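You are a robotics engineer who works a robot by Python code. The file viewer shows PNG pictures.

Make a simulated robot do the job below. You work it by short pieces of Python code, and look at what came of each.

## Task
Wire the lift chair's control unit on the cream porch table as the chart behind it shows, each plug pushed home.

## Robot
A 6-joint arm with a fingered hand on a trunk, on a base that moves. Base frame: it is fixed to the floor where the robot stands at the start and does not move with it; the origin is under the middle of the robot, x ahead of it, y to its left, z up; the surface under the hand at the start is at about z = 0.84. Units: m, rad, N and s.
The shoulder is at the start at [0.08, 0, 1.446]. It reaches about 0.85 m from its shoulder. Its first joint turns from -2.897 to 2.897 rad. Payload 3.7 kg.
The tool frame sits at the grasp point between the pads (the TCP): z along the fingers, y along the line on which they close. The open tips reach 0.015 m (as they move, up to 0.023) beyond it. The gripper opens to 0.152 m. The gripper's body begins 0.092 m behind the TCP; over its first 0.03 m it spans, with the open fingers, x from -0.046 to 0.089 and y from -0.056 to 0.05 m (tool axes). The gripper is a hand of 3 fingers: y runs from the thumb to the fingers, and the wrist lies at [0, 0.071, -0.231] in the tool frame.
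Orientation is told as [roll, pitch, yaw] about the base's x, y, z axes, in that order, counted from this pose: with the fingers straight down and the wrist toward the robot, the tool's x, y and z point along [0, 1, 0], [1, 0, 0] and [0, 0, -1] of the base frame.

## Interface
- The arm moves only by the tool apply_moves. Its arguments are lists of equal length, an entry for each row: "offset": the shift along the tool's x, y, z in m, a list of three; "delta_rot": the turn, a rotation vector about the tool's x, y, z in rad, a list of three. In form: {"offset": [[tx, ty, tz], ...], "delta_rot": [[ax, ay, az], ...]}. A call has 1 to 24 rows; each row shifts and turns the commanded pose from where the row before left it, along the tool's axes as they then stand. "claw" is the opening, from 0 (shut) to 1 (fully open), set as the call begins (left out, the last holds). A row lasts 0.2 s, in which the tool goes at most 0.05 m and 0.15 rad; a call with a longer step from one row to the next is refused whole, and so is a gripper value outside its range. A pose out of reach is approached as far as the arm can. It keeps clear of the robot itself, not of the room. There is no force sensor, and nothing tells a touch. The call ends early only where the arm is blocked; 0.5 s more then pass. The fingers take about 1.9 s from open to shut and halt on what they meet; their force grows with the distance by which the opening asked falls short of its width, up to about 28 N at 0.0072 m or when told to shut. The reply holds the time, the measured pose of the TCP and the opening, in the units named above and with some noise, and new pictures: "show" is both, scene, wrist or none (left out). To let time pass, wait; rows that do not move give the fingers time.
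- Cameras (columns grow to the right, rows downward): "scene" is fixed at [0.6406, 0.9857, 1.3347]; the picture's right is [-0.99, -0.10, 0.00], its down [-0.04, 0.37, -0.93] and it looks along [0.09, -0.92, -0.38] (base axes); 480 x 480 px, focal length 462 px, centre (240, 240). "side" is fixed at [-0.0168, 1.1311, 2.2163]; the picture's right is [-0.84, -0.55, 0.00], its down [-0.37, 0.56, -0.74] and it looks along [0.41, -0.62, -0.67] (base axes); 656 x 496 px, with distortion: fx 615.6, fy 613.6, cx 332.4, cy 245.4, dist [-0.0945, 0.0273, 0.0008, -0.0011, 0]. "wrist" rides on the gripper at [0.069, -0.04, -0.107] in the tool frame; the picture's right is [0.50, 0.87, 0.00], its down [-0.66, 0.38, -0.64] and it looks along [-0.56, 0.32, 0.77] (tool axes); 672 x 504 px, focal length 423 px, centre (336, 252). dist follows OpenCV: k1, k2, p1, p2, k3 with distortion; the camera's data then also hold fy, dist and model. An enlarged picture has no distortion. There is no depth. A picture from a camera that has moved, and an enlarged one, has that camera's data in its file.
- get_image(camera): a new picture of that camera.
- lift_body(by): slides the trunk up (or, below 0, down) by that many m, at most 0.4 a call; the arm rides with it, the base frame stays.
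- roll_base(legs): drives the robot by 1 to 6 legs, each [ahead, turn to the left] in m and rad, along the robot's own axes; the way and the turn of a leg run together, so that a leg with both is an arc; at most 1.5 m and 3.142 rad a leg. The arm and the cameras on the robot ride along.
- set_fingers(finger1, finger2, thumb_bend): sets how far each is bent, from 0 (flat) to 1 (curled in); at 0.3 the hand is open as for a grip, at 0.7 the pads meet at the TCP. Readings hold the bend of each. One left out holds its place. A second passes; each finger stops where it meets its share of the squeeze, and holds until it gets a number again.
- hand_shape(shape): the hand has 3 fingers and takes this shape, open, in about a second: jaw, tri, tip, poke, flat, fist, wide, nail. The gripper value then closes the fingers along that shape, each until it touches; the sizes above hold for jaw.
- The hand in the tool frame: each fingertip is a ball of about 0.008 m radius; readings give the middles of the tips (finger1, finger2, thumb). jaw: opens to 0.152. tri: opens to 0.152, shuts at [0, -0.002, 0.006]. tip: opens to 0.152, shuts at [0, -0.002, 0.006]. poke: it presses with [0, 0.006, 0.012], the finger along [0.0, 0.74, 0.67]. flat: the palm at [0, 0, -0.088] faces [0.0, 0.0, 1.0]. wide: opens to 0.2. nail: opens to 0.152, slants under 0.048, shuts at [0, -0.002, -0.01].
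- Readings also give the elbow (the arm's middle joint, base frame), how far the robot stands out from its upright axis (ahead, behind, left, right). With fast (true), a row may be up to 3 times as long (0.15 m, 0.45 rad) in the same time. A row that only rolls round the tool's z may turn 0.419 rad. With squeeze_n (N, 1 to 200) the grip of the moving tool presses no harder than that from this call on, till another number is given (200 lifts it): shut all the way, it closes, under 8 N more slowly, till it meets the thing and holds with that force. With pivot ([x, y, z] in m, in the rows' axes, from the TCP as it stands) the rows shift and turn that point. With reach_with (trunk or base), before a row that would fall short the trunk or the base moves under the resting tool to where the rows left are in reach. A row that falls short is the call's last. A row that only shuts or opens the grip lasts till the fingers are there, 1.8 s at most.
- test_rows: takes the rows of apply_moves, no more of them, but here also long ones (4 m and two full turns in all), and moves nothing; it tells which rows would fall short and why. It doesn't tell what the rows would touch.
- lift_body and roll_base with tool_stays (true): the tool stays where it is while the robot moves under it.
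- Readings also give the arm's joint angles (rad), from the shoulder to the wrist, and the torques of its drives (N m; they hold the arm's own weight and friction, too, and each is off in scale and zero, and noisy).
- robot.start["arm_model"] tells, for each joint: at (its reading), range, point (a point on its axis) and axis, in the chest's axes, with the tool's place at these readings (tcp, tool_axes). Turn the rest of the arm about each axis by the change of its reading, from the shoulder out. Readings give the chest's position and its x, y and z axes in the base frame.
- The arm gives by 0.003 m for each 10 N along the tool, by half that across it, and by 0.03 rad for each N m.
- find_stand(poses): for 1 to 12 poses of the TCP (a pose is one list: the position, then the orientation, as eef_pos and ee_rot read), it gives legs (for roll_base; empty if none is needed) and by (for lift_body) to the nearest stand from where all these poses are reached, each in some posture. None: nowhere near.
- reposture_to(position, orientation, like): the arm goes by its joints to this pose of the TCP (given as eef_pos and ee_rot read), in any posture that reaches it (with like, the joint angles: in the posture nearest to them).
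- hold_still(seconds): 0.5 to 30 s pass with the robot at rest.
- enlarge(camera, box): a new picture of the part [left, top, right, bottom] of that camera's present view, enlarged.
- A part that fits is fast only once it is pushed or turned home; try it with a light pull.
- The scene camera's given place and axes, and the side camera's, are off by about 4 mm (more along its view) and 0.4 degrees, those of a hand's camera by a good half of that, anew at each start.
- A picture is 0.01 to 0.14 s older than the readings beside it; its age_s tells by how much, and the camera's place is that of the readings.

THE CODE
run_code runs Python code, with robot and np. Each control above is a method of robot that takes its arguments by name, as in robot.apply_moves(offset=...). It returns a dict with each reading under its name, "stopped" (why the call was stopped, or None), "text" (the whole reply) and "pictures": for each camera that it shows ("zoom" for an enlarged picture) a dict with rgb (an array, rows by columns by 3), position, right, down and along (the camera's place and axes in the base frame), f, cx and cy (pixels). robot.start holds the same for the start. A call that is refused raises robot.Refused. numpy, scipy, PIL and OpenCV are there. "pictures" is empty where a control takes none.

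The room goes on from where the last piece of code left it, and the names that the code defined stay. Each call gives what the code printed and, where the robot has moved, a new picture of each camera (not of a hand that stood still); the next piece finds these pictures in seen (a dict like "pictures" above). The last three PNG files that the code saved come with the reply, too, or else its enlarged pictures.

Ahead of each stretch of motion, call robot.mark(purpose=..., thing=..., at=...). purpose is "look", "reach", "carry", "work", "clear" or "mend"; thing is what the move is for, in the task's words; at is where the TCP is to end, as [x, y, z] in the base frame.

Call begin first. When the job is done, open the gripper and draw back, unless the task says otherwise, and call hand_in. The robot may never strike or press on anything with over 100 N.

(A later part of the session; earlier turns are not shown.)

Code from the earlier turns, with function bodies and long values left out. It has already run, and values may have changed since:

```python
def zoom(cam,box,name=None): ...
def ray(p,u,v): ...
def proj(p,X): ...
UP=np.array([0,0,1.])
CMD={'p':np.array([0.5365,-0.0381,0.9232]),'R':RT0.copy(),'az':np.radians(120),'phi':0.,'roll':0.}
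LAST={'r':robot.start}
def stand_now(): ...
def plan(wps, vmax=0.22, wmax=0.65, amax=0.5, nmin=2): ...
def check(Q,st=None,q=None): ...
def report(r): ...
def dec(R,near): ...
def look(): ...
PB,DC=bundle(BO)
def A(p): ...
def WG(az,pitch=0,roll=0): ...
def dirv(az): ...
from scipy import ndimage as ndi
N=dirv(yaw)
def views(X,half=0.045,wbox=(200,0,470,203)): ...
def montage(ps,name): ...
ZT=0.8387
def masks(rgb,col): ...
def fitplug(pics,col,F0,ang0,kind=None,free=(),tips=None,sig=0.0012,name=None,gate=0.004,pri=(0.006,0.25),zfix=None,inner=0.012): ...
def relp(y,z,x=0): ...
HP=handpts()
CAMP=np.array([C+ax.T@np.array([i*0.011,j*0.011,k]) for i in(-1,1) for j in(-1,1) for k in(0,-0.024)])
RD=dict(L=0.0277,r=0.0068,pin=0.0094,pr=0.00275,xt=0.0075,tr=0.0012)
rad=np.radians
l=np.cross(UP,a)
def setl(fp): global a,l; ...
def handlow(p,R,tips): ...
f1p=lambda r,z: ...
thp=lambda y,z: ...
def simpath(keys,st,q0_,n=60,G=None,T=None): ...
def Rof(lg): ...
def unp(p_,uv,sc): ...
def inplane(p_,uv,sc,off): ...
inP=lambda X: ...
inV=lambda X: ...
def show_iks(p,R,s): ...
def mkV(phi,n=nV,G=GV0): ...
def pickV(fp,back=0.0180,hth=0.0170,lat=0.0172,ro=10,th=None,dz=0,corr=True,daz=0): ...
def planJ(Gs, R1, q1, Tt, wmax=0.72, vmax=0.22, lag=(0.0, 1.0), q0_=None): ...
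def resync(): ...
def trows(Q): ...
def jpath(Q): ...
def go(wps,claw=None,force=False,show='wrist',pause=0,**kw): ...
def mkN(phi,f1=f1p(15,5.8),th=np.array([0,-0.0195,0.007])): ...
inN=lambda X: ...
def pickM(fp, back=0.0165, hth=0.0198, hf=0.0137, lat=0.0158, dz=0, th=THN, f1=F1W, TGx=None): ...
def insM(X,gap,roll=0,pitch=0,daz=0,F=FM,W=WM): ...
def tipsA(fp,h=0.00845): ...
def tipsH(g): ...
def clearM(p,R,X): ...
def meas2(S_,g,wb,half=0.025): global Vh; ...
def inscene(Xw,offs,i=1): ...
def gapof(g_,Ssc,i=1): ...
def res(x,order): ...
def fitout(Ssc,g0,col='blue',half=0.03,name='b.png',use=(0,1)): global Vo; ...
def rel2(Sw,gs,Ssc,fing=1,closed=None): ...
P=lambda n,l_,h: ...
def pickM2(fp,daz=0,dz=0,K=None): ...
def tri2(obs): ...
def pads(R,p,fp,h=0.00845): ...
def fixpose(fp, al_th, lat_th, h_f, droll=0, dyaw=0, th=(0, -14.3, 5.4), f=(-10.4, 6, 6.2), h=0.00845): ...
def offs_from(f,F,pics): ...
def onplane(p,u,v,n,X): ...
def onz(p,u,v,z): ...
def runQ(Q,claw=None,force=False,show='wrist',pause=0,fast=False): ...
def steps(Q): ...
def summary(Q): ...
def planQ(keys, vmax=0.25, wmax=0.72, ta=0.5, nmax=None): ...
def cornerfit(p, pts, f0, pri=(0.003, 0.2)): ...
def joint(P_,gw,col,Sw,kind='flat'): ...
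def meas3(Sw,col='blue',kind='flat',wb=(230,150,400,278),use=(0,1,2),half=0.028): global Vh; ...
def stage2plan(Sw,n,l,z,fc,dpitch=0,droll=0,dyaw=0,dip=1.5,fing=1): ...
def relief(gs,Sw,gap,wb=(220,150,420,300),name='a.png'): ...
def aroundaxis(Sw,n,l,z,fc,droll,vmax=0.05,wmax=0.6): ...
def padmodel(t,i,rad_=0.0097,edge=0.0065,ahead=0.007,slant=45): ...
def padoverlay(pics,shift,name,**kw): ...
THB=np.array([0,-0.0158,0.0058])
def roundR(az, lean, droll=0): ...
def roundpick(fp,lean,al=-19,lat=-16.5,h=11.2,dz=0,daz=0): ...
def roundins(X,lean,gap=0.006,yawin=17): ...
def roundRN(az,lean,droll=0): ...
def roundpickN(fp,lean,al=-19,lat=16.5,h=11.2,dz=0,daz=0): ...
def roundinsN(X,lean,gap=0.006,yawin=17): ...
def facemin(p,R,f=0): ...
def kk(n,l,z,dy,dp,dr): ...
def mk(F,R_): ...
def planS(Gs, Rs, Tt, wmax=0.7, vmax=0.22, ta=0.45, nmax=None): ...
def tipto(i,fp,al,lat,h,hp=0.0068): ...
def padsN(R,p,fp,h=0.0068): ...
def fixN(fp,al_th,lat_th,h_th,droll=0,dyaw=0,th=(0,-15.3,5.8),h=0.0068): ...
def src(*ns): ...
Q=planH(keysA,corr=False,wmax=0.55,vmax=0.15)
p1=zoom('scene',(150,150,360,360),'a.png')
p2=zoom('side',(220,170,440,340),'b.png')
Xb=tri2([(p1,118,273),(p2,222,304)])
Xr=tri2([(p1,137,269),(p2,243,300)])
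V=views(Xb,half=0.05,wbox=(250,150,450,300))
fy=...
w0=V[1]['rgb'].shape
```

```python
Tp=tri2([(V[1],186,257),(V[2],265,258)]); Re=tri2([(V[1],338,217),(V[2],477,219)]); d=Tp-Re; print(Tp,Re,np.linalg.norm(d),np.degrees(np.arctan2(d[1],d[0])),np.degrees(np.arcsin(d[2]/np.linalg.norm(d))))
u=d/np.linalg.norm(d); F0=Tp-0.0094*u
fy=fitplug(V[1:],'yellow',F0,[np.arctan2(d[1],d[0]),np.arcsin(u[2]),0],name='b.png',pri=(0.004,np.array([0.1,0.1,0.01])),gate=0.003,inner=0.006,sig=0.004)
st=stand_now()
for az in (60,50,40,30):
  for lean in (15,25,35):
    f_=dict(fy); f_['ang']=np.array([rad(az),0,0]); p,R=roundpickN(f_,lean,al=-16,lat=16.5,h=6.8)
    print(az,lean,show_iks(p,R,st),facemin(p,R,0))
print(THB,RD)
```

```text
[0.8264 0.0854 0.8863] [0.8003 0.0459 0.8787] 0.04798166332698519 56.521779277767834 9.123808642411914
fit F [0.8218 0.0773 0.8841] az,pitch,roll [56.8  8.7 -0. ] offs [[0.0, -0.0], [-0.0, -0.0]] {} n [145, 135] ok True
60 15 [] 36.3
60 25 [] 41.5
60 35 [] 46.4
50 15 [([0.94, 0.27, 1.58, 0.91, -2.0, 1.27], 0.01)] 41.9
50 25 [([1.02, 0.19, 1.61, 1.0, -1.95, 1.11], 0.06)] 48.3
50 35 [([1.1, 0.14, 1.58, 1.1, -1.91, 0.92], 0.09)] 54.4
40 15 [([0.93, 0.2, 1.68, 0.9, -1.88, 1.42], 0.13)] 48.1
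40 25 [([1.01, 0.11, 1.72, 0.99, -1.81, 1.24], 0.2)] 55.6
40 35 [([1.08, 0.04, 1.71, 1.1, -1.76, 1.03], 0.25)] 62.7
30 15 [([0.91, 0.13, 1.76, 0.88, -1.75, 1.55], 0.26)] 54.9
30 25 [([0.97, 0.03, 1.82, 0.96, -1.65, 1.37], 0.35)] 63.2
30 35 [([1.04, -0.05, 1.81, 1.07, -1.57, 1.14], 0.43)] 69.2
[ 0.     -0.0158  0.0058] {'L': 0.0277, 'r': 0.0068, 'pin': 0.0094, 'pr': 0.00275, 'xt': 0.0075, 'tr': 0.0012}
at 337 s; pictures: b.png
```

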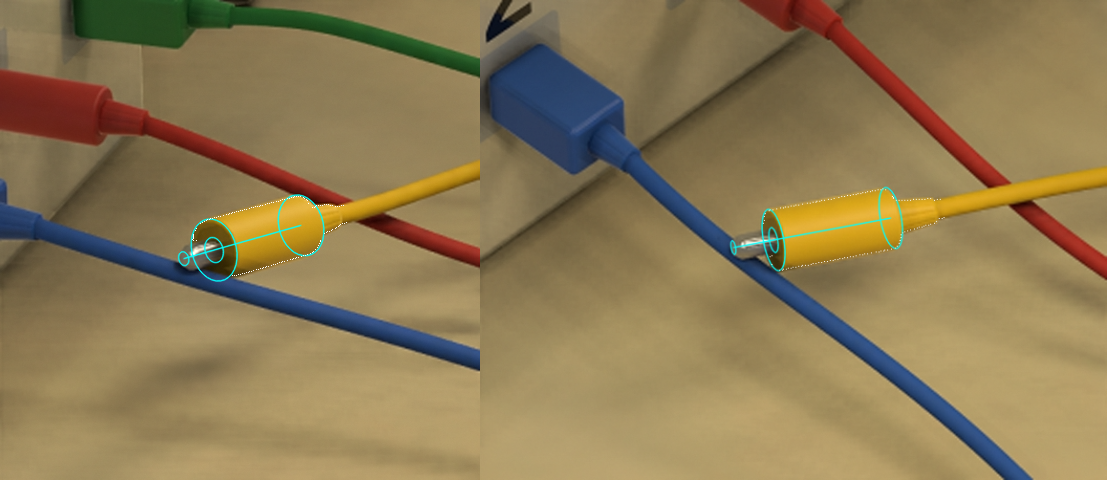

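```python
for ch in (1.385,1.42,1.45,1.475):
  s_=(st[0],st[1],st[2],ch); print('chest',ch)
  for az in (70,62,55):
    for lean in (20,30,40):
      f_=dict(fy); f_['ang']=np.array([rad(az),0,0]); p,R=roundpickN(f_,lean,al=-16,lat=16.5,h=6.8)
      print('  ',az,lean,show_iks(p,R,s_),facemin(p,R,0))
  for nm in ('bb','s1'):
    for lean in (20,30):
      p,R=roundinsN(PB[nm],lean,gap=-0.009); print('  ',nm,lean,show_iks(p,R,s_))
```

```text
chest 1.385
   70 20 [] 33.6
   70 30 [] 37.3
   70 40 [] 40.7
   62 20 [] 37.8
   62 30 [] 42.6
   62 40 [] 47.0
   55 20 [] 41.9
   55 30 [([1.06, 0.21, 1.53, 1.04, -1.99, 0.95], 0.02)] 47.7
   55 40 [([1.14, 0.18, 1.47, 1.14, -1.98, 0.75], 0.03)] 52.9
   bb 20 [([0.25, 0.43, 1.32, -2.74, 0.92, -0.9], 0.04), ([0.25, 0.43, 1.32, 0.4, -0.92, 2.24], 0.76)]
   bb 30 [([0.21, 0.33, 1.39, -2.8, 0.75, -0.97], 0.06), ([0.21, 0.33, 1.39, 0.34, -0.75, 2.18], 0.83)]
   s1 20 [([0.64, 0.22, 1.64, 0.64, -1.21, 1.93], 0.8)]
   s1 30 [([0.63, 0.11, 1.7, 0.68, -1.03, 1.77], 0.87)]
chest 1.42
   70 20 [] 33.6
   70 30 [] 37.3
   70 40 [] 40.7
   62 20 [] 37.8
   62 30 [([1.06, 0.29, 1.29, 0.96, -2.0, 0.73], 0.0)] 42.6
   62 40 [([1.13, 0.28, 1.19, 1.04, -2.0, 0.52], 0.01)] 47.0
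   55 20 [([0.98, 0.26, 1.41, 0.9, -1.95, 1.01], 0.06)] 41.9
   55 30 [([1.06, 0.22, 1.4, 1.0, -1.92, 0.83], 0.09)] 47.7
   55 40 [([1.14, 0.2, 1.32, 1.09, -1.91, 0.62], 0.09)] 52.9
   bb 20 [([0.25, 0.43, 1.18, -2.7, 0.8, -0.97], 0.16), ([0.25, 0.43, 1.18, 0.45, -0.8, 2.17], 0.84)]
   bb 30 [([0.21, 0.34, 1.25, -2.74, 0.62, -1.04], 0.12), ([0.21, 0.34, 1.25, 0.4, -0.62, 2.1], 0.9)]
   s1 20 [([0.64, 0.21, 1.52, 0.68, -1.11, 1.84], 0.9)]
   s1 30 [([0.63, 0.11, 1.57, -2.4, 0.93, -1.47], 0.03), ([0.63, 0.11, 1.57, 0.74, -0.93, 1.67], 0.99)]
chest 1.45
   70 20 [([0.97, 0.41, 1.07, 0.76, -2.0, 0.67], 0.01)] 33.6
   70 30 [([1.05, 0.4, 1.0, 0.85, -1.99, 0.48], 0.02)] 37.3
   70 40 [([1.12, 0.43, 0.82, 0.91, -1.98, 0.25], 0.03)] 40.7
   62 20 [([0.98, 0.33, 1.19, 0.82, -1.94, 0.8], 0.07)] 37.8
   62 30 [([1.06, 0.31, 1.15, 0.92, -1.93, 0.62], 0.08)] 42.6
   62 40 [([1.13, 0.31, 1.02, 0.99, -1.93, 0.39], 0.08)] 47.0
   55 20 [([0.98, 0.27, 1.29, 0.86, -1.87, 0.91], 0.13)] 41.9
   55 30 [([1.06, 0.23, 1.26, 0.96, -1.85, 0.72], 0.15)] 47.7
   55 40 [([1.14, 0.22, 1.16, 1.05, -1.85, 0.5], 0.16)] 52.9
   bb 20 [([0.25, 0.45, 1.04, -2.63, 0.69, -1.06], 0.23), ([0.25, 0.45, 1.04, 0.51, -0.69, 2.08], 0.92)]
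   bb 30 [([0.21, 0.36, 1.1, -2.66, 0.51, -1.14], 0.2), ([0.21, 0.36, 1.1, 0.48, -0.51, 2.0], 1.0)]
   s1 20 [([0.64, 0.22, 1.4, 0.72, -1.02, 1.76], 0.99)]
   s1 30 [([0.63, 0.12, 1.45, -2.34, 0.85, -1.58], 0.11), ([0.63, 0.12, 1.45, 0.8, -0.85, 1.56], 1.12)]
chest 1.475
   70 20 [([0.97, 0.44, 0.92, 0.73, -1.91, 0.58], 0.09)] 33.6
   70 30 [([1.05, 0.44, 0.83, 0.81, -1.9, 0.38], 0.1)] 37.3
   70 40 [([1.12, 0.52, 0.56, 0.86, -1.86, 0.1], 0.14)] 40.7
   62 20 [([0.98, 0.35, 1.06, 0.8, -1.87, 0.72], 0.14)] 37.8
   62 30 [([1.06, 0.34, 1.0, 0.89, -1.86, 0.52], 0.15)] 42.6
   62 40 [([1.13, 0.36, 0.84, 0.96, -1.85, 0.28], 0.16)] 47.0
   55 20 [([0.98, 0.29, 1.16, 0.84, -1.8, 0.83], 0.2)] 41.9
   55 30 [([1.06, 0.25, 1.13, 0.94, -1.79, 0.63], 0.22)] 47.7
   55 40 [([1.14, 0.26, 1.01, 1.02, -1.79, 0.39], 0.22)] 52.9
   bb 20 [([0.25, 0.48, 0.89, -2.55, 0.58, -1.17], 0.32), ([0.25, 0.48, 0.89, 0.6, -0.58, 1.97], 0.85)]
   bb 30 [([0.21, 0.39, 0.96, -2.53, 0.41, -1.28], 0.33), ([0.21, 0.39, 0.95, 0.61, -0.41, 1.86], 0.92)]
   s1 20 [([0.64, 0.23, 1.29, -2.38, 0.95, -1.47], 0.01), ([0.64, 0.23, 1.29, 0.77, -0.95, 1.67], 1.06)]
   s1 30 [([0.63, 0.13, 1.33, -2.27, 0.78, -1.68], 0.18), ([0.63, 0.13, 1.33, 0.87, -0.78, 1.46], 1.22)]
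at 337 s; pictures: none, as the robot has not moved
```

```python
def padsW(R,p,fp,th=(0,-13.4,4.9)):
    for nm,t in (('th now',th),('th shut',[0,-17.7,6.9]),('f1 r27',[23.4,13.5,6.2]),('f1 r20',[17.3,10,6.2]),('f1 r11',[9.5,5.5,6.2])):
        X=fp['W'].T@(p+R@np.array(t)/1000-fp['F'])*1000; print(nm,X.round(1))
def pickW(fp,lean,daz,al=-17,lat=17,up=-0.5,th=(0,-13.4,4.9),droll=0):
    R=WG(fp['ang'][0],fp['ang'][1],0)@roundRN(rad(daz),lean,droll); return fp['F']+WG(fp['ang'][0],fp['ang'][1],0)@np.array([al,lat,up])/1000-R@np.array(th)/1000,R
s_=(st[0],st[1],st[2],1.468)
for daz in (0,6,12):
    p,R=pickW(fy,25,daz); print(daz,show_iks(p,R,s_),facemin(p,R,0),((PB['s2']-(p+np.vstack([HP,CAMP])@R.T))@N).min()); padsW(R,p,fy)
Bc=[tri2([(V[1],a0,b0),(V[2],a1,b1)]) for a0,b0,a1,b1 in ((38,226,160,172),)]
print(Bc)
# blue cord points from the two views (match by epipolar search)
def cordpts(Va,Vb,col,pts):
    m,_=masks(Vb['rgb'],col); dist=ndi.distance_transform_edt(m); out=[]
    for u_,v_ in pts:
        o,d_=ray(A(Va),u_,v_); d_=d_/np.linalg.norm(d_); ts=np.arange(0.6,1.3,0.0005); X=o+ts[:,None]*d_; uv=np.array([proj(A(Vb),x) for x in X]); ok=(uv[:,0]>0)&(uv[:,0]<m.shape[1]-1)&(uv[:,1]>0)&(uv[:,1]<m.shape[0]-1)&(X[:,2]>ZT)
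        sc=np.where(ok,dist[np.clip(uv[:,1].astype(int),0,m.shape[0]-1),np.clip(uv[:,0].astype(int),0,m.shape[1]-1)],0); out.append(X[sc.argmax()])
    return np.array(out)
Bp=cordpts(V[1],V[2],'blue',[(100,246),(190,275),(280,301),(380,328),(470,353)]); print(((Bp-fy['F'])@fy['W']*1000).round(1))
```

```text
0 [([1.09, 0.28, 1.05, 0.98, -1.83, 0.56], 0.18)] 48.6 0.07029518391446418
th now [-17.   17.   -0.5]
th shut [-14.   20.5  -1.5]
f1 r27 [-12.6 -18.3   2.3]
f1 r20 [-15.4 -12.1   0.6]
f1 r11 [-19.   -4.1  -1.6]
6 [([1.08, 0.34, 0.97, 0.93, -1.87, 0.47], 0.13)] 46.0 0.06436267574716424
th now [-17.   17.   -0.5]
th shut [-14.3  20.8  -1.5]
f1 r27 [ -9.  -17.6   2.3]
f1 r20 [-12.4 -11.7   0.6]
f1 r11 [-16.8  -4.2  -1.6]
12 [([1.07, 0.4, 0.87, 0.87, -1.91, 0.37], 0.1)] 43.8 0.05885912692155805
th now [-17.   17.   -0.5]
th shut [-14.8  21.1  -1.5]
f1 r27 [ -5.4 -16.6   2.3]
f1 r20 [ -9.4 -11.1   0.6]
f1 r11 [-14.5  -4.   -1.6]
[array([0.8599, 0.0775, 0.8877])]
[[ 16.  -18.5  -1.2]
 [  8.3   1.2  -3.6]
 [ -4.1  16.4  -7.6]
 [-14.8  36.  -10.1]
 [-23.3  54.4 -12.1]]
at 337 s; pictures: none, as the robot has not moved
```

```python
pT,RT=pickW(fy,25,10,al=-19.5,lat=17.5)
robot.mark(purpose='mend',thing='yellow lead plug that slipped from the pinch',at=[float(x) for x in pT])
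old=stand_now(); r=robot.lift_body(by=0.083,tool_stays=True); report(r); print(r['text'][:300])
r=robot.set_fingers(finger1=0.585); report(r); look(); st=stand_now(); print(st)
hov=pT+0.028*UP-0.004*dirv(fy['ang'][0])
e=dec(RT,CMD['az']); Q=plan([(hov,)+tuple(e)],vmax=0.15,wmax=0.65); summary(Q)
```

```text
t 339.1 stop None eef [0.8154 0.1065 1.036 ] eef-cmd [ 0.3 -4.3  2.6]
  bend [0.72, 1.0, 0.68] tips [[0.003, 0.0017, 0.0035], [0.018, -0.011, -0.0465], [-0.0004, -0.0134, 0.0049]] q [0.653, -0.099, 0.0, 2.159, 0.6, -1.189, 1.922] tau [-0.01, 4.96, 1.17, 5.61, 0.24, 0.62, 0.02]
t: 339.1
eef_pos: [0.8154, 0.1065, 1.036]
ee_rot: [0.528, 0.226, -2.008]
opening: 0.0007
shape: fingers
bend: [0.72, 1.0, 0.68]
fingertips: [[0.003, 0.0017, 0.0035], [0.018, -0.011, -0.0465], [-0.0004, -0.0134, 0.0049]]
joint angles: [0.653, -0.099, 0.0, 2.159, 0.6, -1.189, 1.922]
joint torques: [-0
t 340.2 stop None eef [0.8155 0.1066 1.0366] eef-cmd [ 0.4 -4.2  3.2]
  bend [0.59, 1.0, 0.68] tips [[0.0258, 0.0157, 0.0057], [0.018, -0.011, -0.0465], [-0.0004, -0.0134, 0.0049]] q [0.653, -0.099, 0.0, 2.161, 0.6, -1.192, 1.923] tau [-0.33, 4.72, 1.34, 5.24, 0.24, 0.76, -0.08]
cam-cmd [ 1.9 -4.7  3.2] rot [0.02 0.2  0.05]
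(0.3482, 0.0, 0.675, 1.4633)
10 {'n': 10, 'margin': 0.0, 'err': 0.0008, 'jump': 0.19, 'q': array([ 1.09,  0.33,  1.12,  0.93, -2.01,  0.53])} max step (np.float64(0.0161), np.float64(0.128))
low [222. 209. 195. 180. 165. 151. 136. 122. 109. 104.]
face [66. 67. 68. 70. 72. 75. 77. 72. 66. 64.]
j2 min -0.09 j6 min -2.01
every row is in reach
fingertips at the
at 340 s; pictures: scene, wrist, side
```

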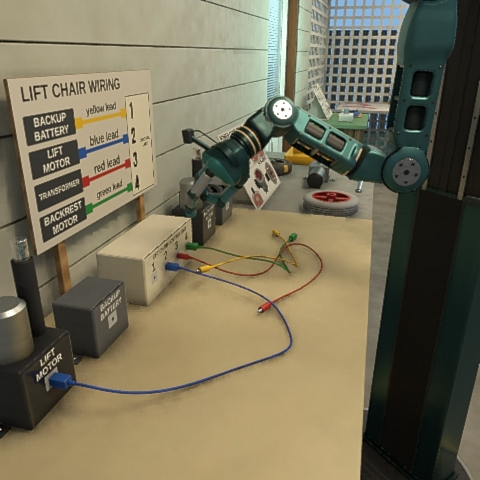

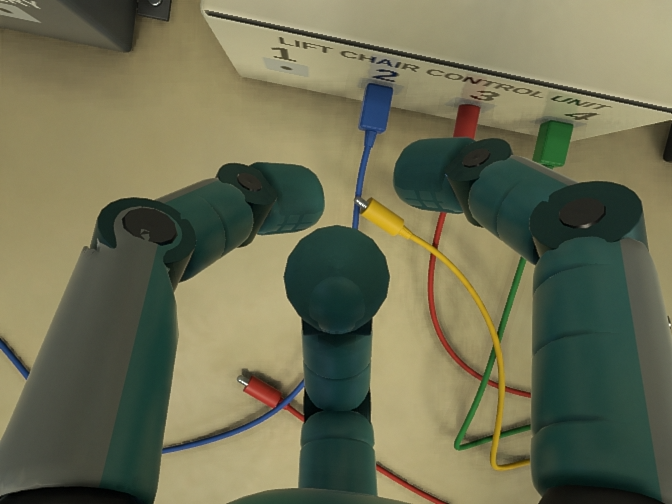

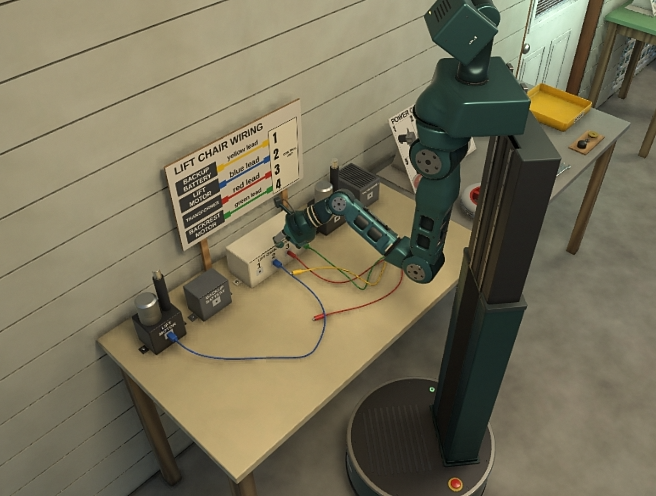

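```python
V=views(fy['F']-0.01*fy['W'][:,0],half=0.04,wbox=(320,165,440,255))
fy=fitplug(V,'yellow',fy['F'],fy['ang'],name='b.png',pri=(0.004,np.array([0.1,0.1,0.01])),gate=0.004,inner=0.006,sig=0.003)
pT,RT=pickW(fy,25,8,al=-19.5,lat=17.5); pH,RH=pickW(fy,25,3,al=-21,lat=18)
hov=pH+0.022*UP-(LAST['p']-CMD['p'])
Q=plan([(hov+np.array([-0.004,0,0.04]),)+tuple(dec(pickW(fy,25,-12)[1],CMD['az'])),(hov,)+tuple(dec(RH,CMD['az']))],vmax=0.13,wmax=0.65); summary(Q); print(show_iks(pT,RT,st))
```

```text
fit F [0.8201 0.0777 0.8845] az,pitch,roll [57.3  9.1 -0. ] offs [[-0.0, -0.0], [0.3, 0.4], [1.1, 0.6]] {} n [149, 165, 139] ok True
9 {'n': 9, 'margin': 0.081, 'err': 0.0, 'jump': 0.21, 'q': array([ 1.09,  0.26,  1.17,  0.98, -1.93,  0.6 ])} max step (np.float64(0.0201), np.float64(0.128))
low [222. 207. 192. 176. 160. 142. 123. 103.  95.]
face [67. 70. 73. 75. 77. 79. 80. 77. 74.]
j2 min -0.1 j6 min -1.93
every row is in reach
fingertips at the 
[([1.09, 0.35, 0.97, 0.91, -1.91, 0.44], 0.09)]
at 340 s; pictures: scene, wrist, side, b.png
```

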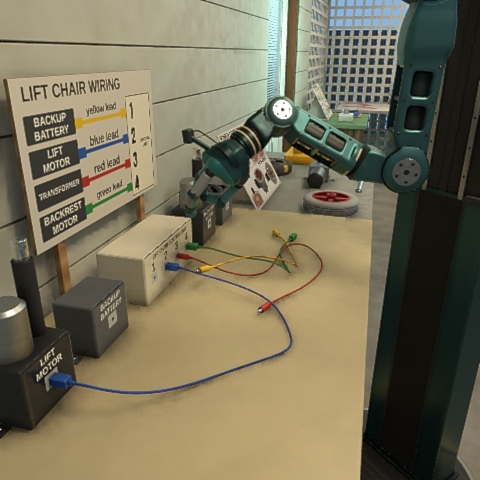

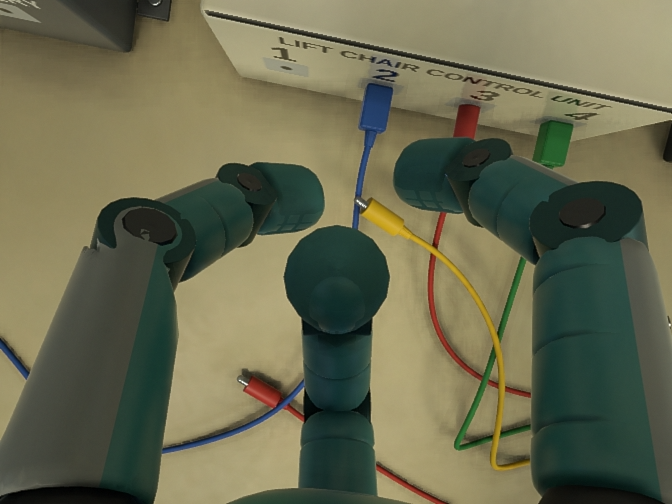

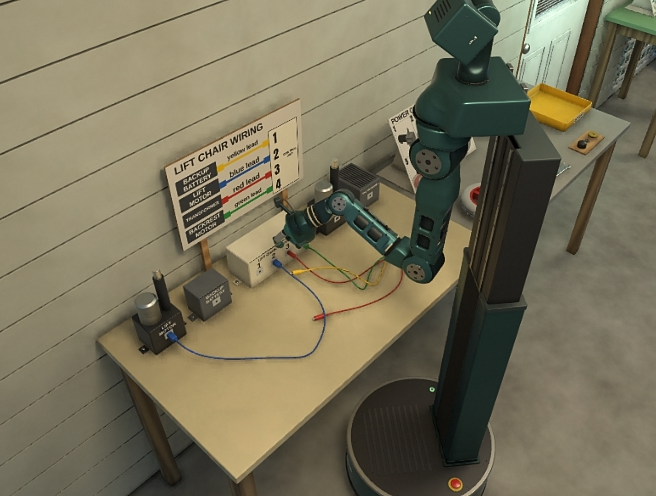

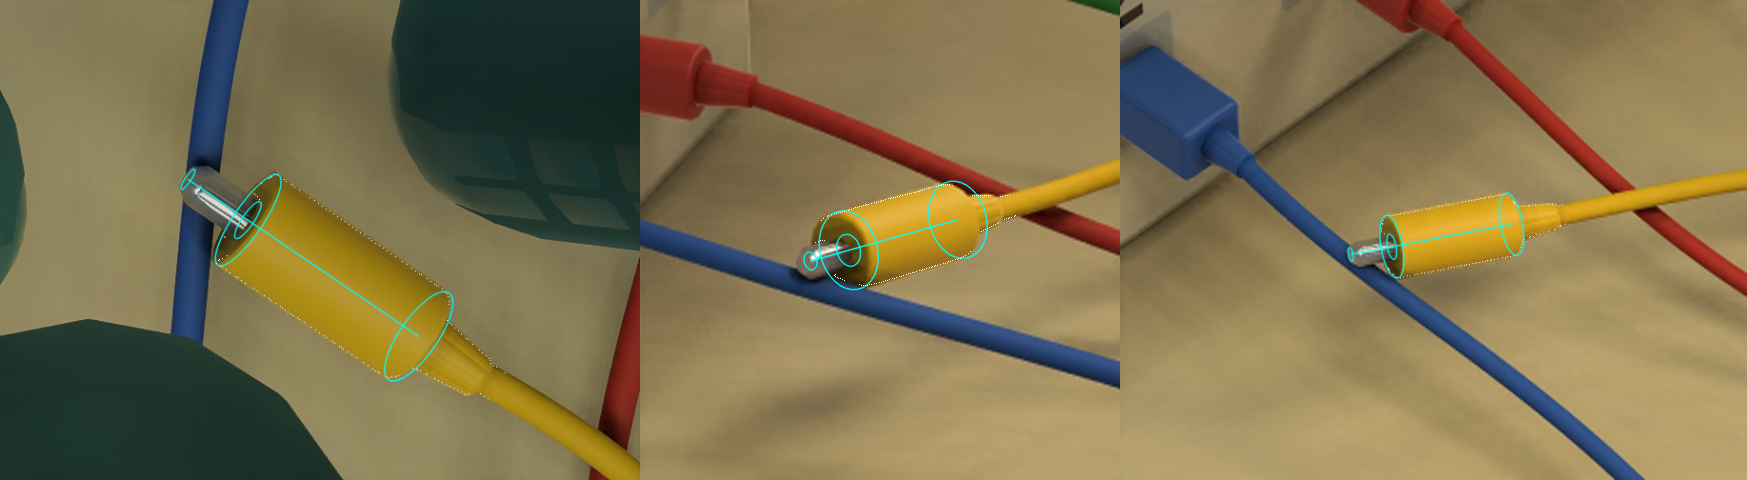

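```python
r=runQ(Q); pw=look()
uv=np.array(proj(A(pw),fy['F']-0.012*fy['W'][:,0])); print(uv)
V=views(fy['F']-0.01*fy['W'][:,0],half=0.04,wbox=(int(uv[0]-90),int(uv[1]-75),int(uv[0]+90),int(uv[1]+60)))
fy2=fitplug(V,'yellow',fy['F'],fy['ang'],name='b.png',pri=(0.004,np.array([0.1,0.1,0.01])),gate=0.004,inner=0.006,sig=0.003)
tipsH(fy2)
```

```text
t 342.3 stop None eef [0.7958 0.0584 0.9021] cam-cmd [ 0.5 -1.7  2.8] mm rot [ 0.44 -0.18  0.08] deg eef-cmd [-1.1 -3.   2. ]
  bend [0.58, 1.0, 0.68] tips [[0.0275, 0.0154, 0.0056], [0.018, -0.011, -0.0465], [-0.0004, -0.0134, 0.0049]] q [1.1, 0.258, 0.0, 1.178, 0.99, -1.941, 0.597] tau [-1.16, 8.84, 0.9, 5.06, 0.58, -0.38, -0.06]
cam-cmd [ 0.5 -1.7  2.8] rot [ 0.44 -0.18  0.08]
[360.59  180.315]
fit F [0.8203 0.0795 0.8852] az,pitch,roll [57.4  9.2  0. ] offs [[0.0, 0.0], [1.0, 0.0], [-0.2, 1.0]] {} n [142, 153, 212] ok True
f1 [ -9.3 -18.6  24.7] over table 69.5
th [-17.8  20.3  20.1] over table 63.5
at 342 s; pictures: scene, wrist, side, b.png
```

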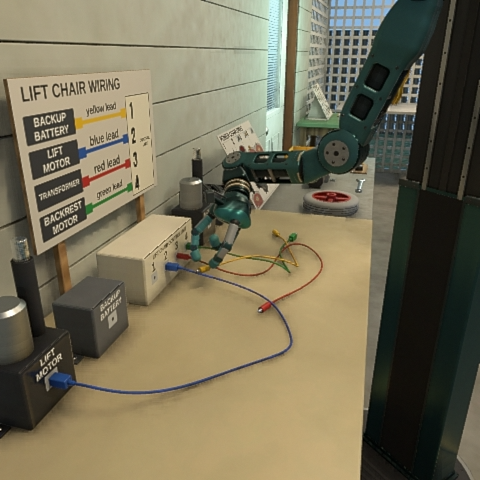

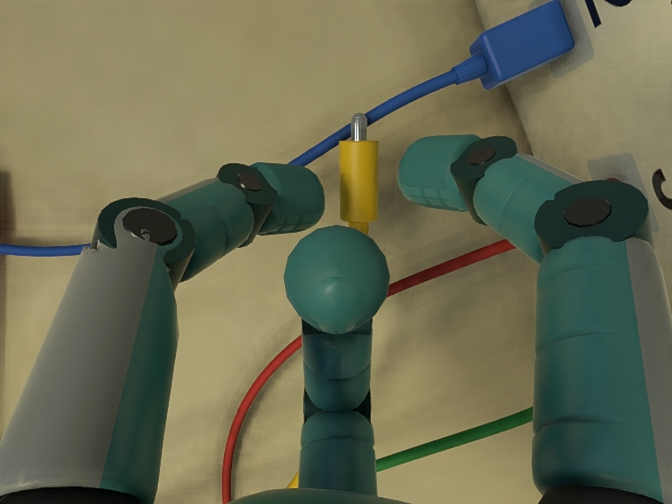

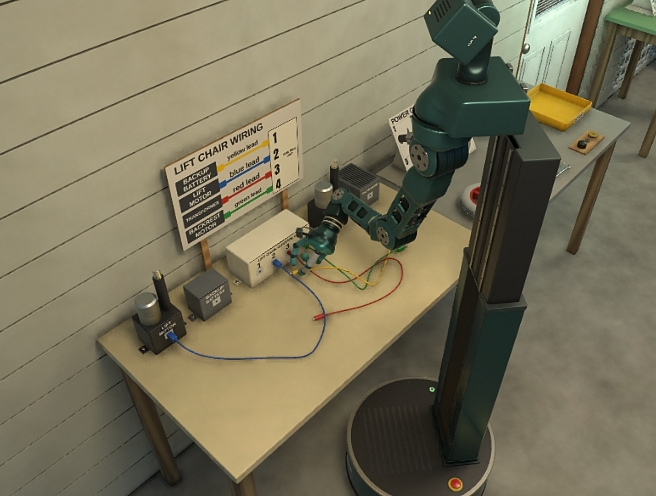

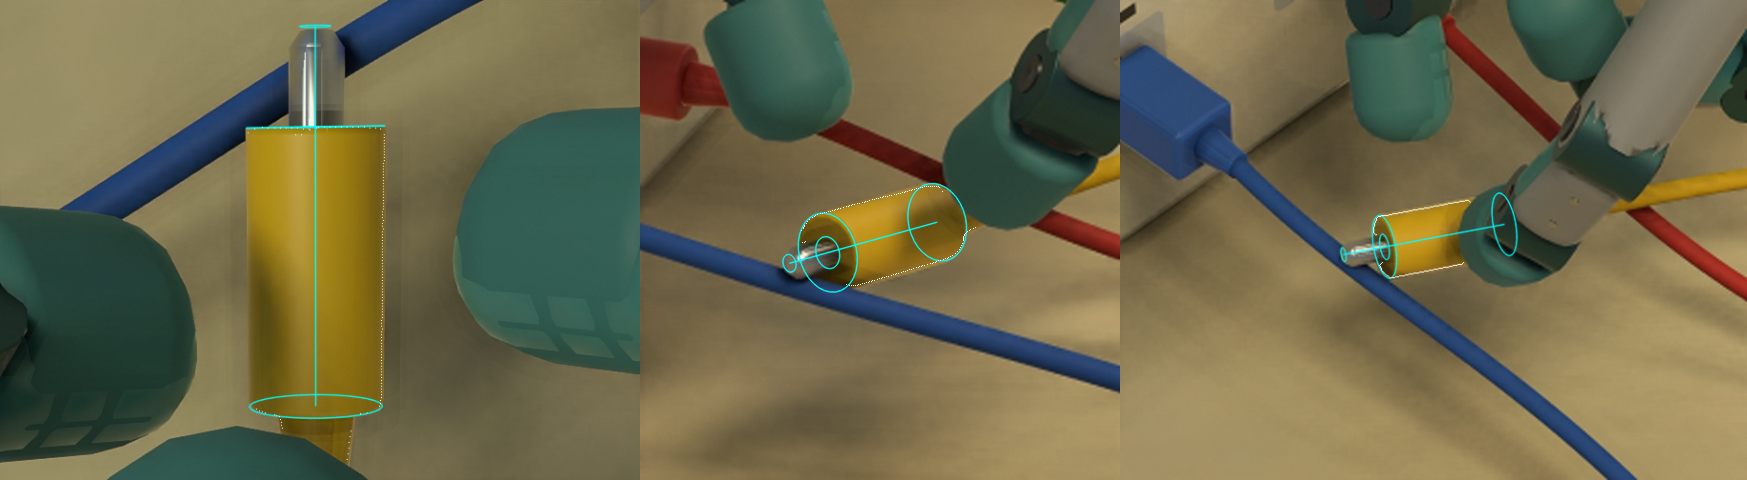

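```python
def cmd_for(p,R):
    dR=R@LAST['R'].T; Rc=dR@CMD['R']; return (CMD['p']+(p-LAST['p']),)+tuple(dec(Rc,CMD['az']))
pT,RT=pickW(fy2,25,8,al=-20,lat=18,up=-0.8); padsW(RT,pT,fy2)
Q=plan([cmd_for(pT,RT)],vmax=0.05,wmax=0.3); print(check(Q))
r=runQ(Q); pw=look()
V=views(fy['F']-0.01*fy['W'][:,0],half=0.04,wbox=(250,90,430,240))
fy3=fitplug(V,'yellow',fy2['F'],fy2['ang'],name='b.png',pri=(0.004,np.array([0.1,0.1,0.01])),gate=0.004,inner=0.006,sig=0.002)
tipsH(fy3)
```

```text
th now [-20.   18.   -0.8]
th shut [-17.5  21.9  -1.8]
f1 r27 [-10.8 -16.3   2. ]
f1 r20 [-14.4 -10.6   0.3]
f1 r11 [-19.   -3.1  -1.9]
{'n': 3, 'margin': 0.085, 'err': 0.0, 'jump': 0.08, 'q': array([ 1.08,  0.34,  0.97,  0.91, -1.9 ,  0.44])}
t 343.3 stop None eef [0.7977 0.059  0.8814] cam-cmd [ 0.2 -2.5  3.4] mm rot [0.29 0.25 0.04] deg eef-cmd [-2.6 -2.5  2.3]
  bend [0.58, 1.0, 0.68] tips [[0.0275, 0.0154, 0.0056], [0.018, -0.011, -0.0465], [-0.0004, -0.0134, 0.0049]] q [1.082, 0.332, 0.0, 0.991, 0.915, -1.922, 0.452] tau [-0.48, 9.4, 0.94, 3.84, 0.66, -0.37, -0.05]
cam-cmd [ 0.2 -2.5  3.4] rot [0.29 0.25 0.04]
fit F [0.8216 0.078  0.8846] az,pitch,roll [57.2  9.3  0. ] offs [[-0.0, 0.0], [-0.1, -0.0], [-0.3, 0.2]] {} n [132, 140, 185] ok True
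f1 [ -8.4 -18.3   4.7] over table 49.2
th [-20.4  19.7   0.3] over table 42.9
at 343 s; pictures: scene, wrist, side, b.png
```

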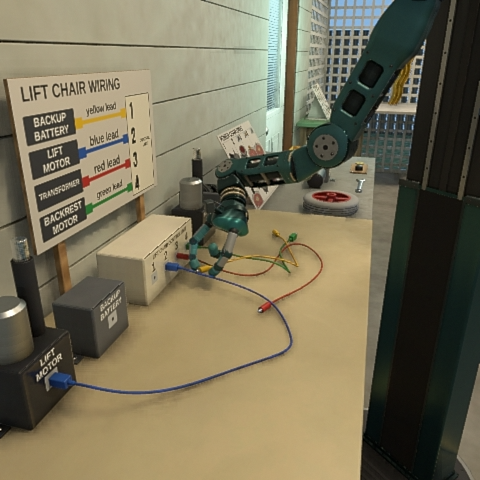

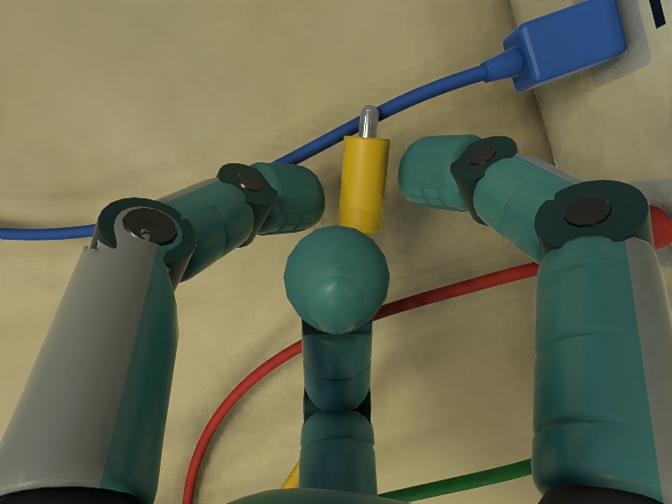

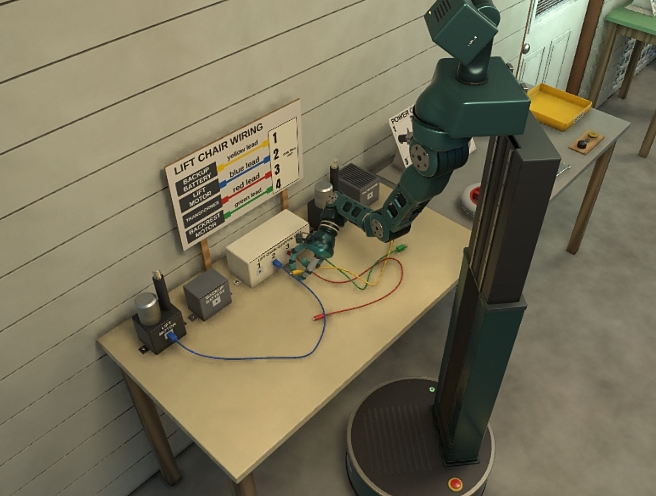

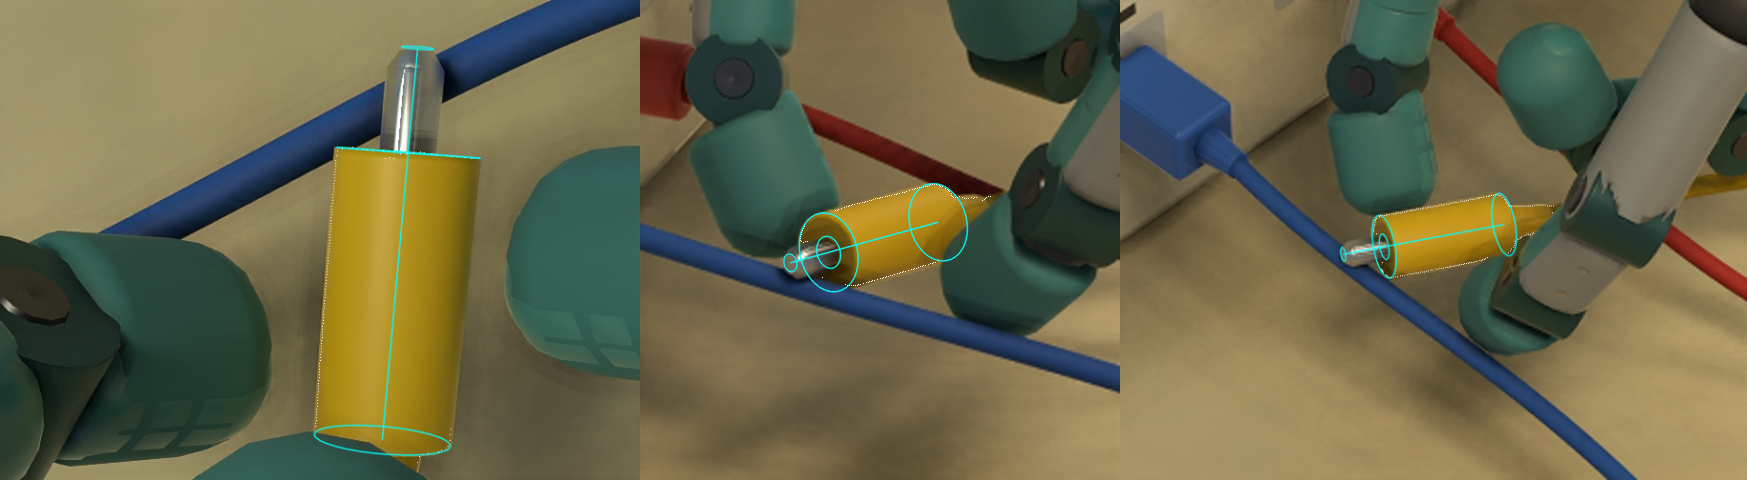

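```python
setl(fy3); r=go([relp(-2.5,-0.8,0.5)],vmax=0.04)
r=robot.set_fingers(finger1=0.72); report(r); look()
V=views(fy['F']-0.01*fy['W'][:,0],half=0.04,wbox=(250,90,430,240))
fy4=fitplug(V,'yellow',fy3['F']+0.006*l,fy3['ang'],name='b.png',pri=(0.005,np.array([0.2,0.2,0.01])),gate=0.004,inner=0.006,sig=0.002)
tipsH(fy4)
```

```text
t 344.1 stop None eef [0.8008 0.0581 0.8807] cam-cmd [ 0.4 -2.8  3.3] mm rot [ 0.4   0.3  -0.06] deg eef-cmd [-1.9 -2.5  2.4]
  bend [0.58, 1.0, 0.68] tips [[0.0275, 0.0154, 0.0056], [0.018, -0.011, -0.0465], [-0.0004, -0.0134, 0.0049]] q [1.082, 0.347, 0.0, 0.962, 0.909, -1.911, 0.44] tau [-0.22, 10.19, 0.96, 3.9, 0.53, -0.35, -0.11]
t 345.4 stop None eef [0.8009 0.058  0.8807] eef-cmd [-1.8 -2.6  2.4]
  bend [0.73, 1.0, 0.68] tips [[0.0016, 0.0011, 0.0025], [0.018, -0.011, -0.0465], [-0.0004, -0.0134, 0.0049]] q [1.082, 0.347, 0.0, 0.96, 0.909, -1.911, 0.44] tau [-0.25, 10.17, 1.04, 3.85, 0.69, -0.42, -0.04]
cam-cmd [ 0.5 -2.9  3.3] rot [ 0.39  0.3  -0.07]
fit F [0.8159 0.0808 0.8886] az,pitch,roll [61.4 -1.3  0. ] offs [[-0.0, 0.0], [-2.0, 1.9], [1.6, -0.3]] {} n [143, 145, 158] ok True
f1 [-24.1  -1.8  -9.1] over table 41.4
th [-18.1  11.8  -8.3] over table 42.0
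at 346 s; pictures: scene, wrist, side, b.png
```

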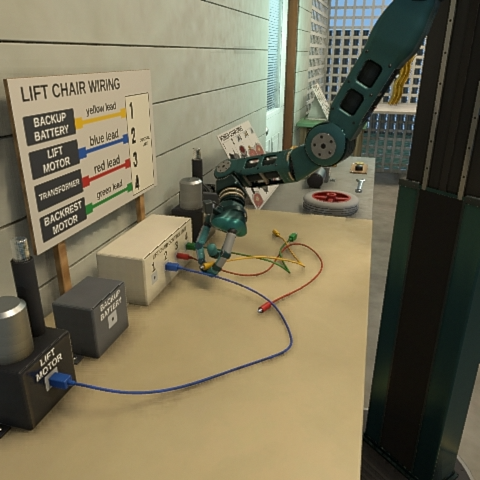

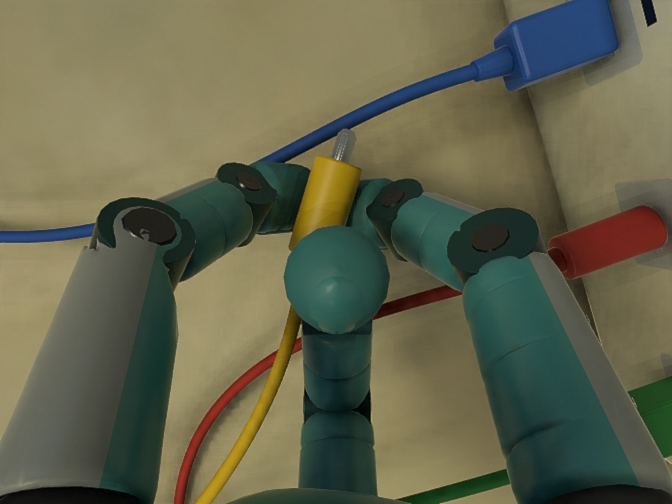

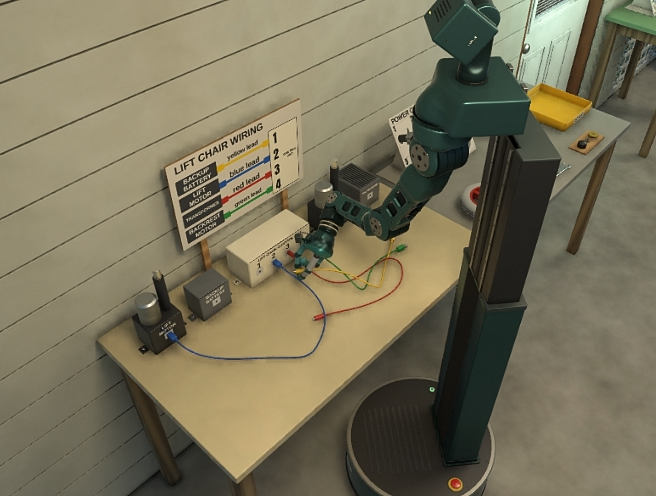

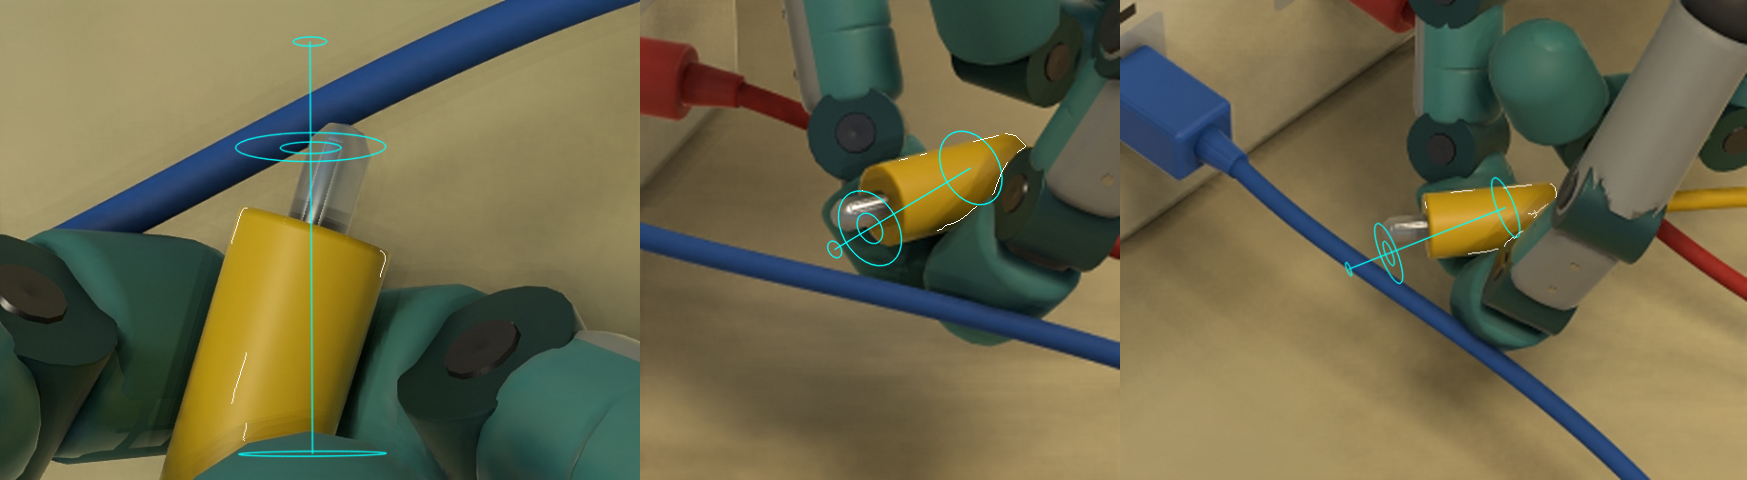

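```python
Tp=tri2([(V[0],345*V[0]['rgb'].shape[0]/480,124*V[0]['rgb'].shape[0]/480),(V[1],849-640,212),(V[2],(1388-1120)*502/480,232*502/480)]); print(Tp,V[0]['rgb'].shape)
az_=rad(48); fy4=fitplug(V,'yellow',Tp-0.0094*WG(az_,rad(8))[:,0],[az_,rad(8),0],name='b.png',pri=(0.004,np.array([0.2,0.2,0.01])),gate=0.003,inner=0.006,sig=0.002)
tipsH(fy4); print('old F in new frame',(fy4['W'].T@(fy3['F']-fy4['F'])*1000).round(1))
Bp=cordpts(V[1],V[2],'blue',[(20,243),(100,268),(160,285),(220,302),(280,318),(340,333),(420,350)]); print(((Bp-fy4['F'])@fy4['W']*1000).round(1))
```

```text
[0.8181 0.0804 0.8934] (504, 672, 3)
fit F [0.8125 0.0739 0.8918] az,pitch,roll [43.7  3.  -0. ] offs [[0.0, 0.0], [0.5, 0.2], [-0.5, 0.7]] {} n [149, 169, 248] ok True
f1 [-16.   -6.5 -10.9] over table 41.4
th [-14.4   8.3 -10.3] over table 42.0
old F in new frame [ 9.1 -3.3 -7.6]
[[ 30.6 -22.3  -8. ]
 [ 21.3 -11.7 -10.8]
 [ 13.9  -4.4 -13. ]
 [  6.6   2.9 -15.1]
 [ -1.    9.9 -17.2]
 [ -7.8  18.  -18.5]
 [-16.6  29.  -19.5]]
at 346 s; pictures: b.png
```

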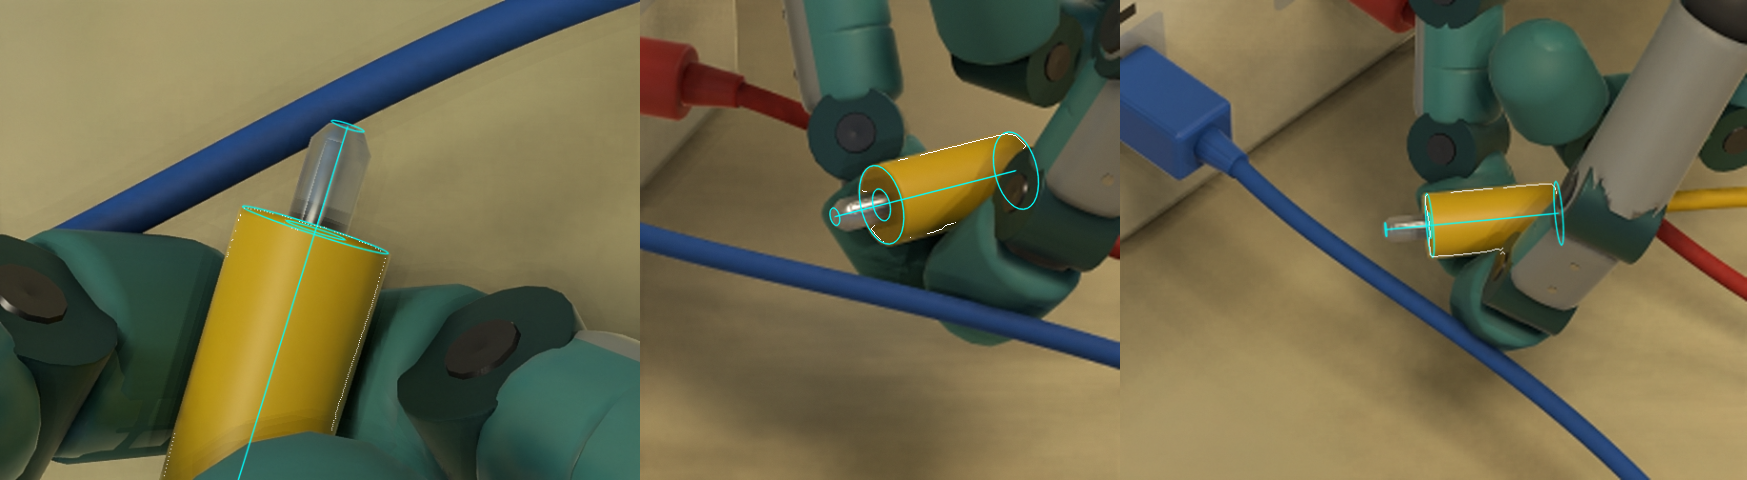

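```python
a=dirv(rad(60)); l=np.cross(UP,a)
r=go([relp(0,5.5,2.5),relp(0,8.5,12)],vmax=0.02); look()
V=views(fy4['F']+0.008*UP,half=0.04,wbox=(250,90,430,240))
fy5=fitplug(V,'yellow',fy4['F']+0.0085*UP+0.011*a,fy4['ang'],name='b.png',pri=(0.004,np.array([0.2,0.2,0.01])),gate=0.003,inner=0.006,sig=0.002); tipsH(fy5)
print(((Bp-fy5['F'])@fy5['W']*1000).round(1))
```

```text
t 347.1 stop None eef [0.8082 0.0682 0.8875] cam-cmd [ 2.1 -1.9  1.1] mm rot [ 0.31  0.21 -0.17] deg eef-cmd [-0.5 -2.8  0.7]
  bend [0.72, 1.0, 0.68] tips [[0.0042, 0.0017, 0.0035], [0.018, -0.011, -0.0465], [-0.0004, -0.0134, 0.0049]] q [1.051, 0.344, 0.0, 0.997, 0.932, -1.906, 0.487] tau [-0.21, 10.34, 0.79, 3.59, 0.71, -0.42, -0.09]
cam-cmd [ 2.1 -1.9  1.1] rot [ 0.31  0.21 -0.17]
fit F [0.8172 0.081  0.9007] az,pitch,roll [40.  10.3 -0. ] offs [[0.0, -0.0], [0.3, -0.1], [-0.7, 0.6]] {} n [155, 170, 175] ok True
f1 [ -9.7  -6.8 -12.5] over table 48.0
th [-11.7   8.9 -11.9] over table 48.3
[[ 21.  -22.6 -19.4]
 [ 10.8 -12.6 -20.9]
 [  2.7  -5.8 -22.1]
 [ -5.3   1.  -23.1]
 [-13.5   7.5 -24.2]
 [-20.9  15.2 -24.5]
 [-30.4  25.6 -24.3]]
at 347 s; pictures: scene, wrist, side, b.png
```

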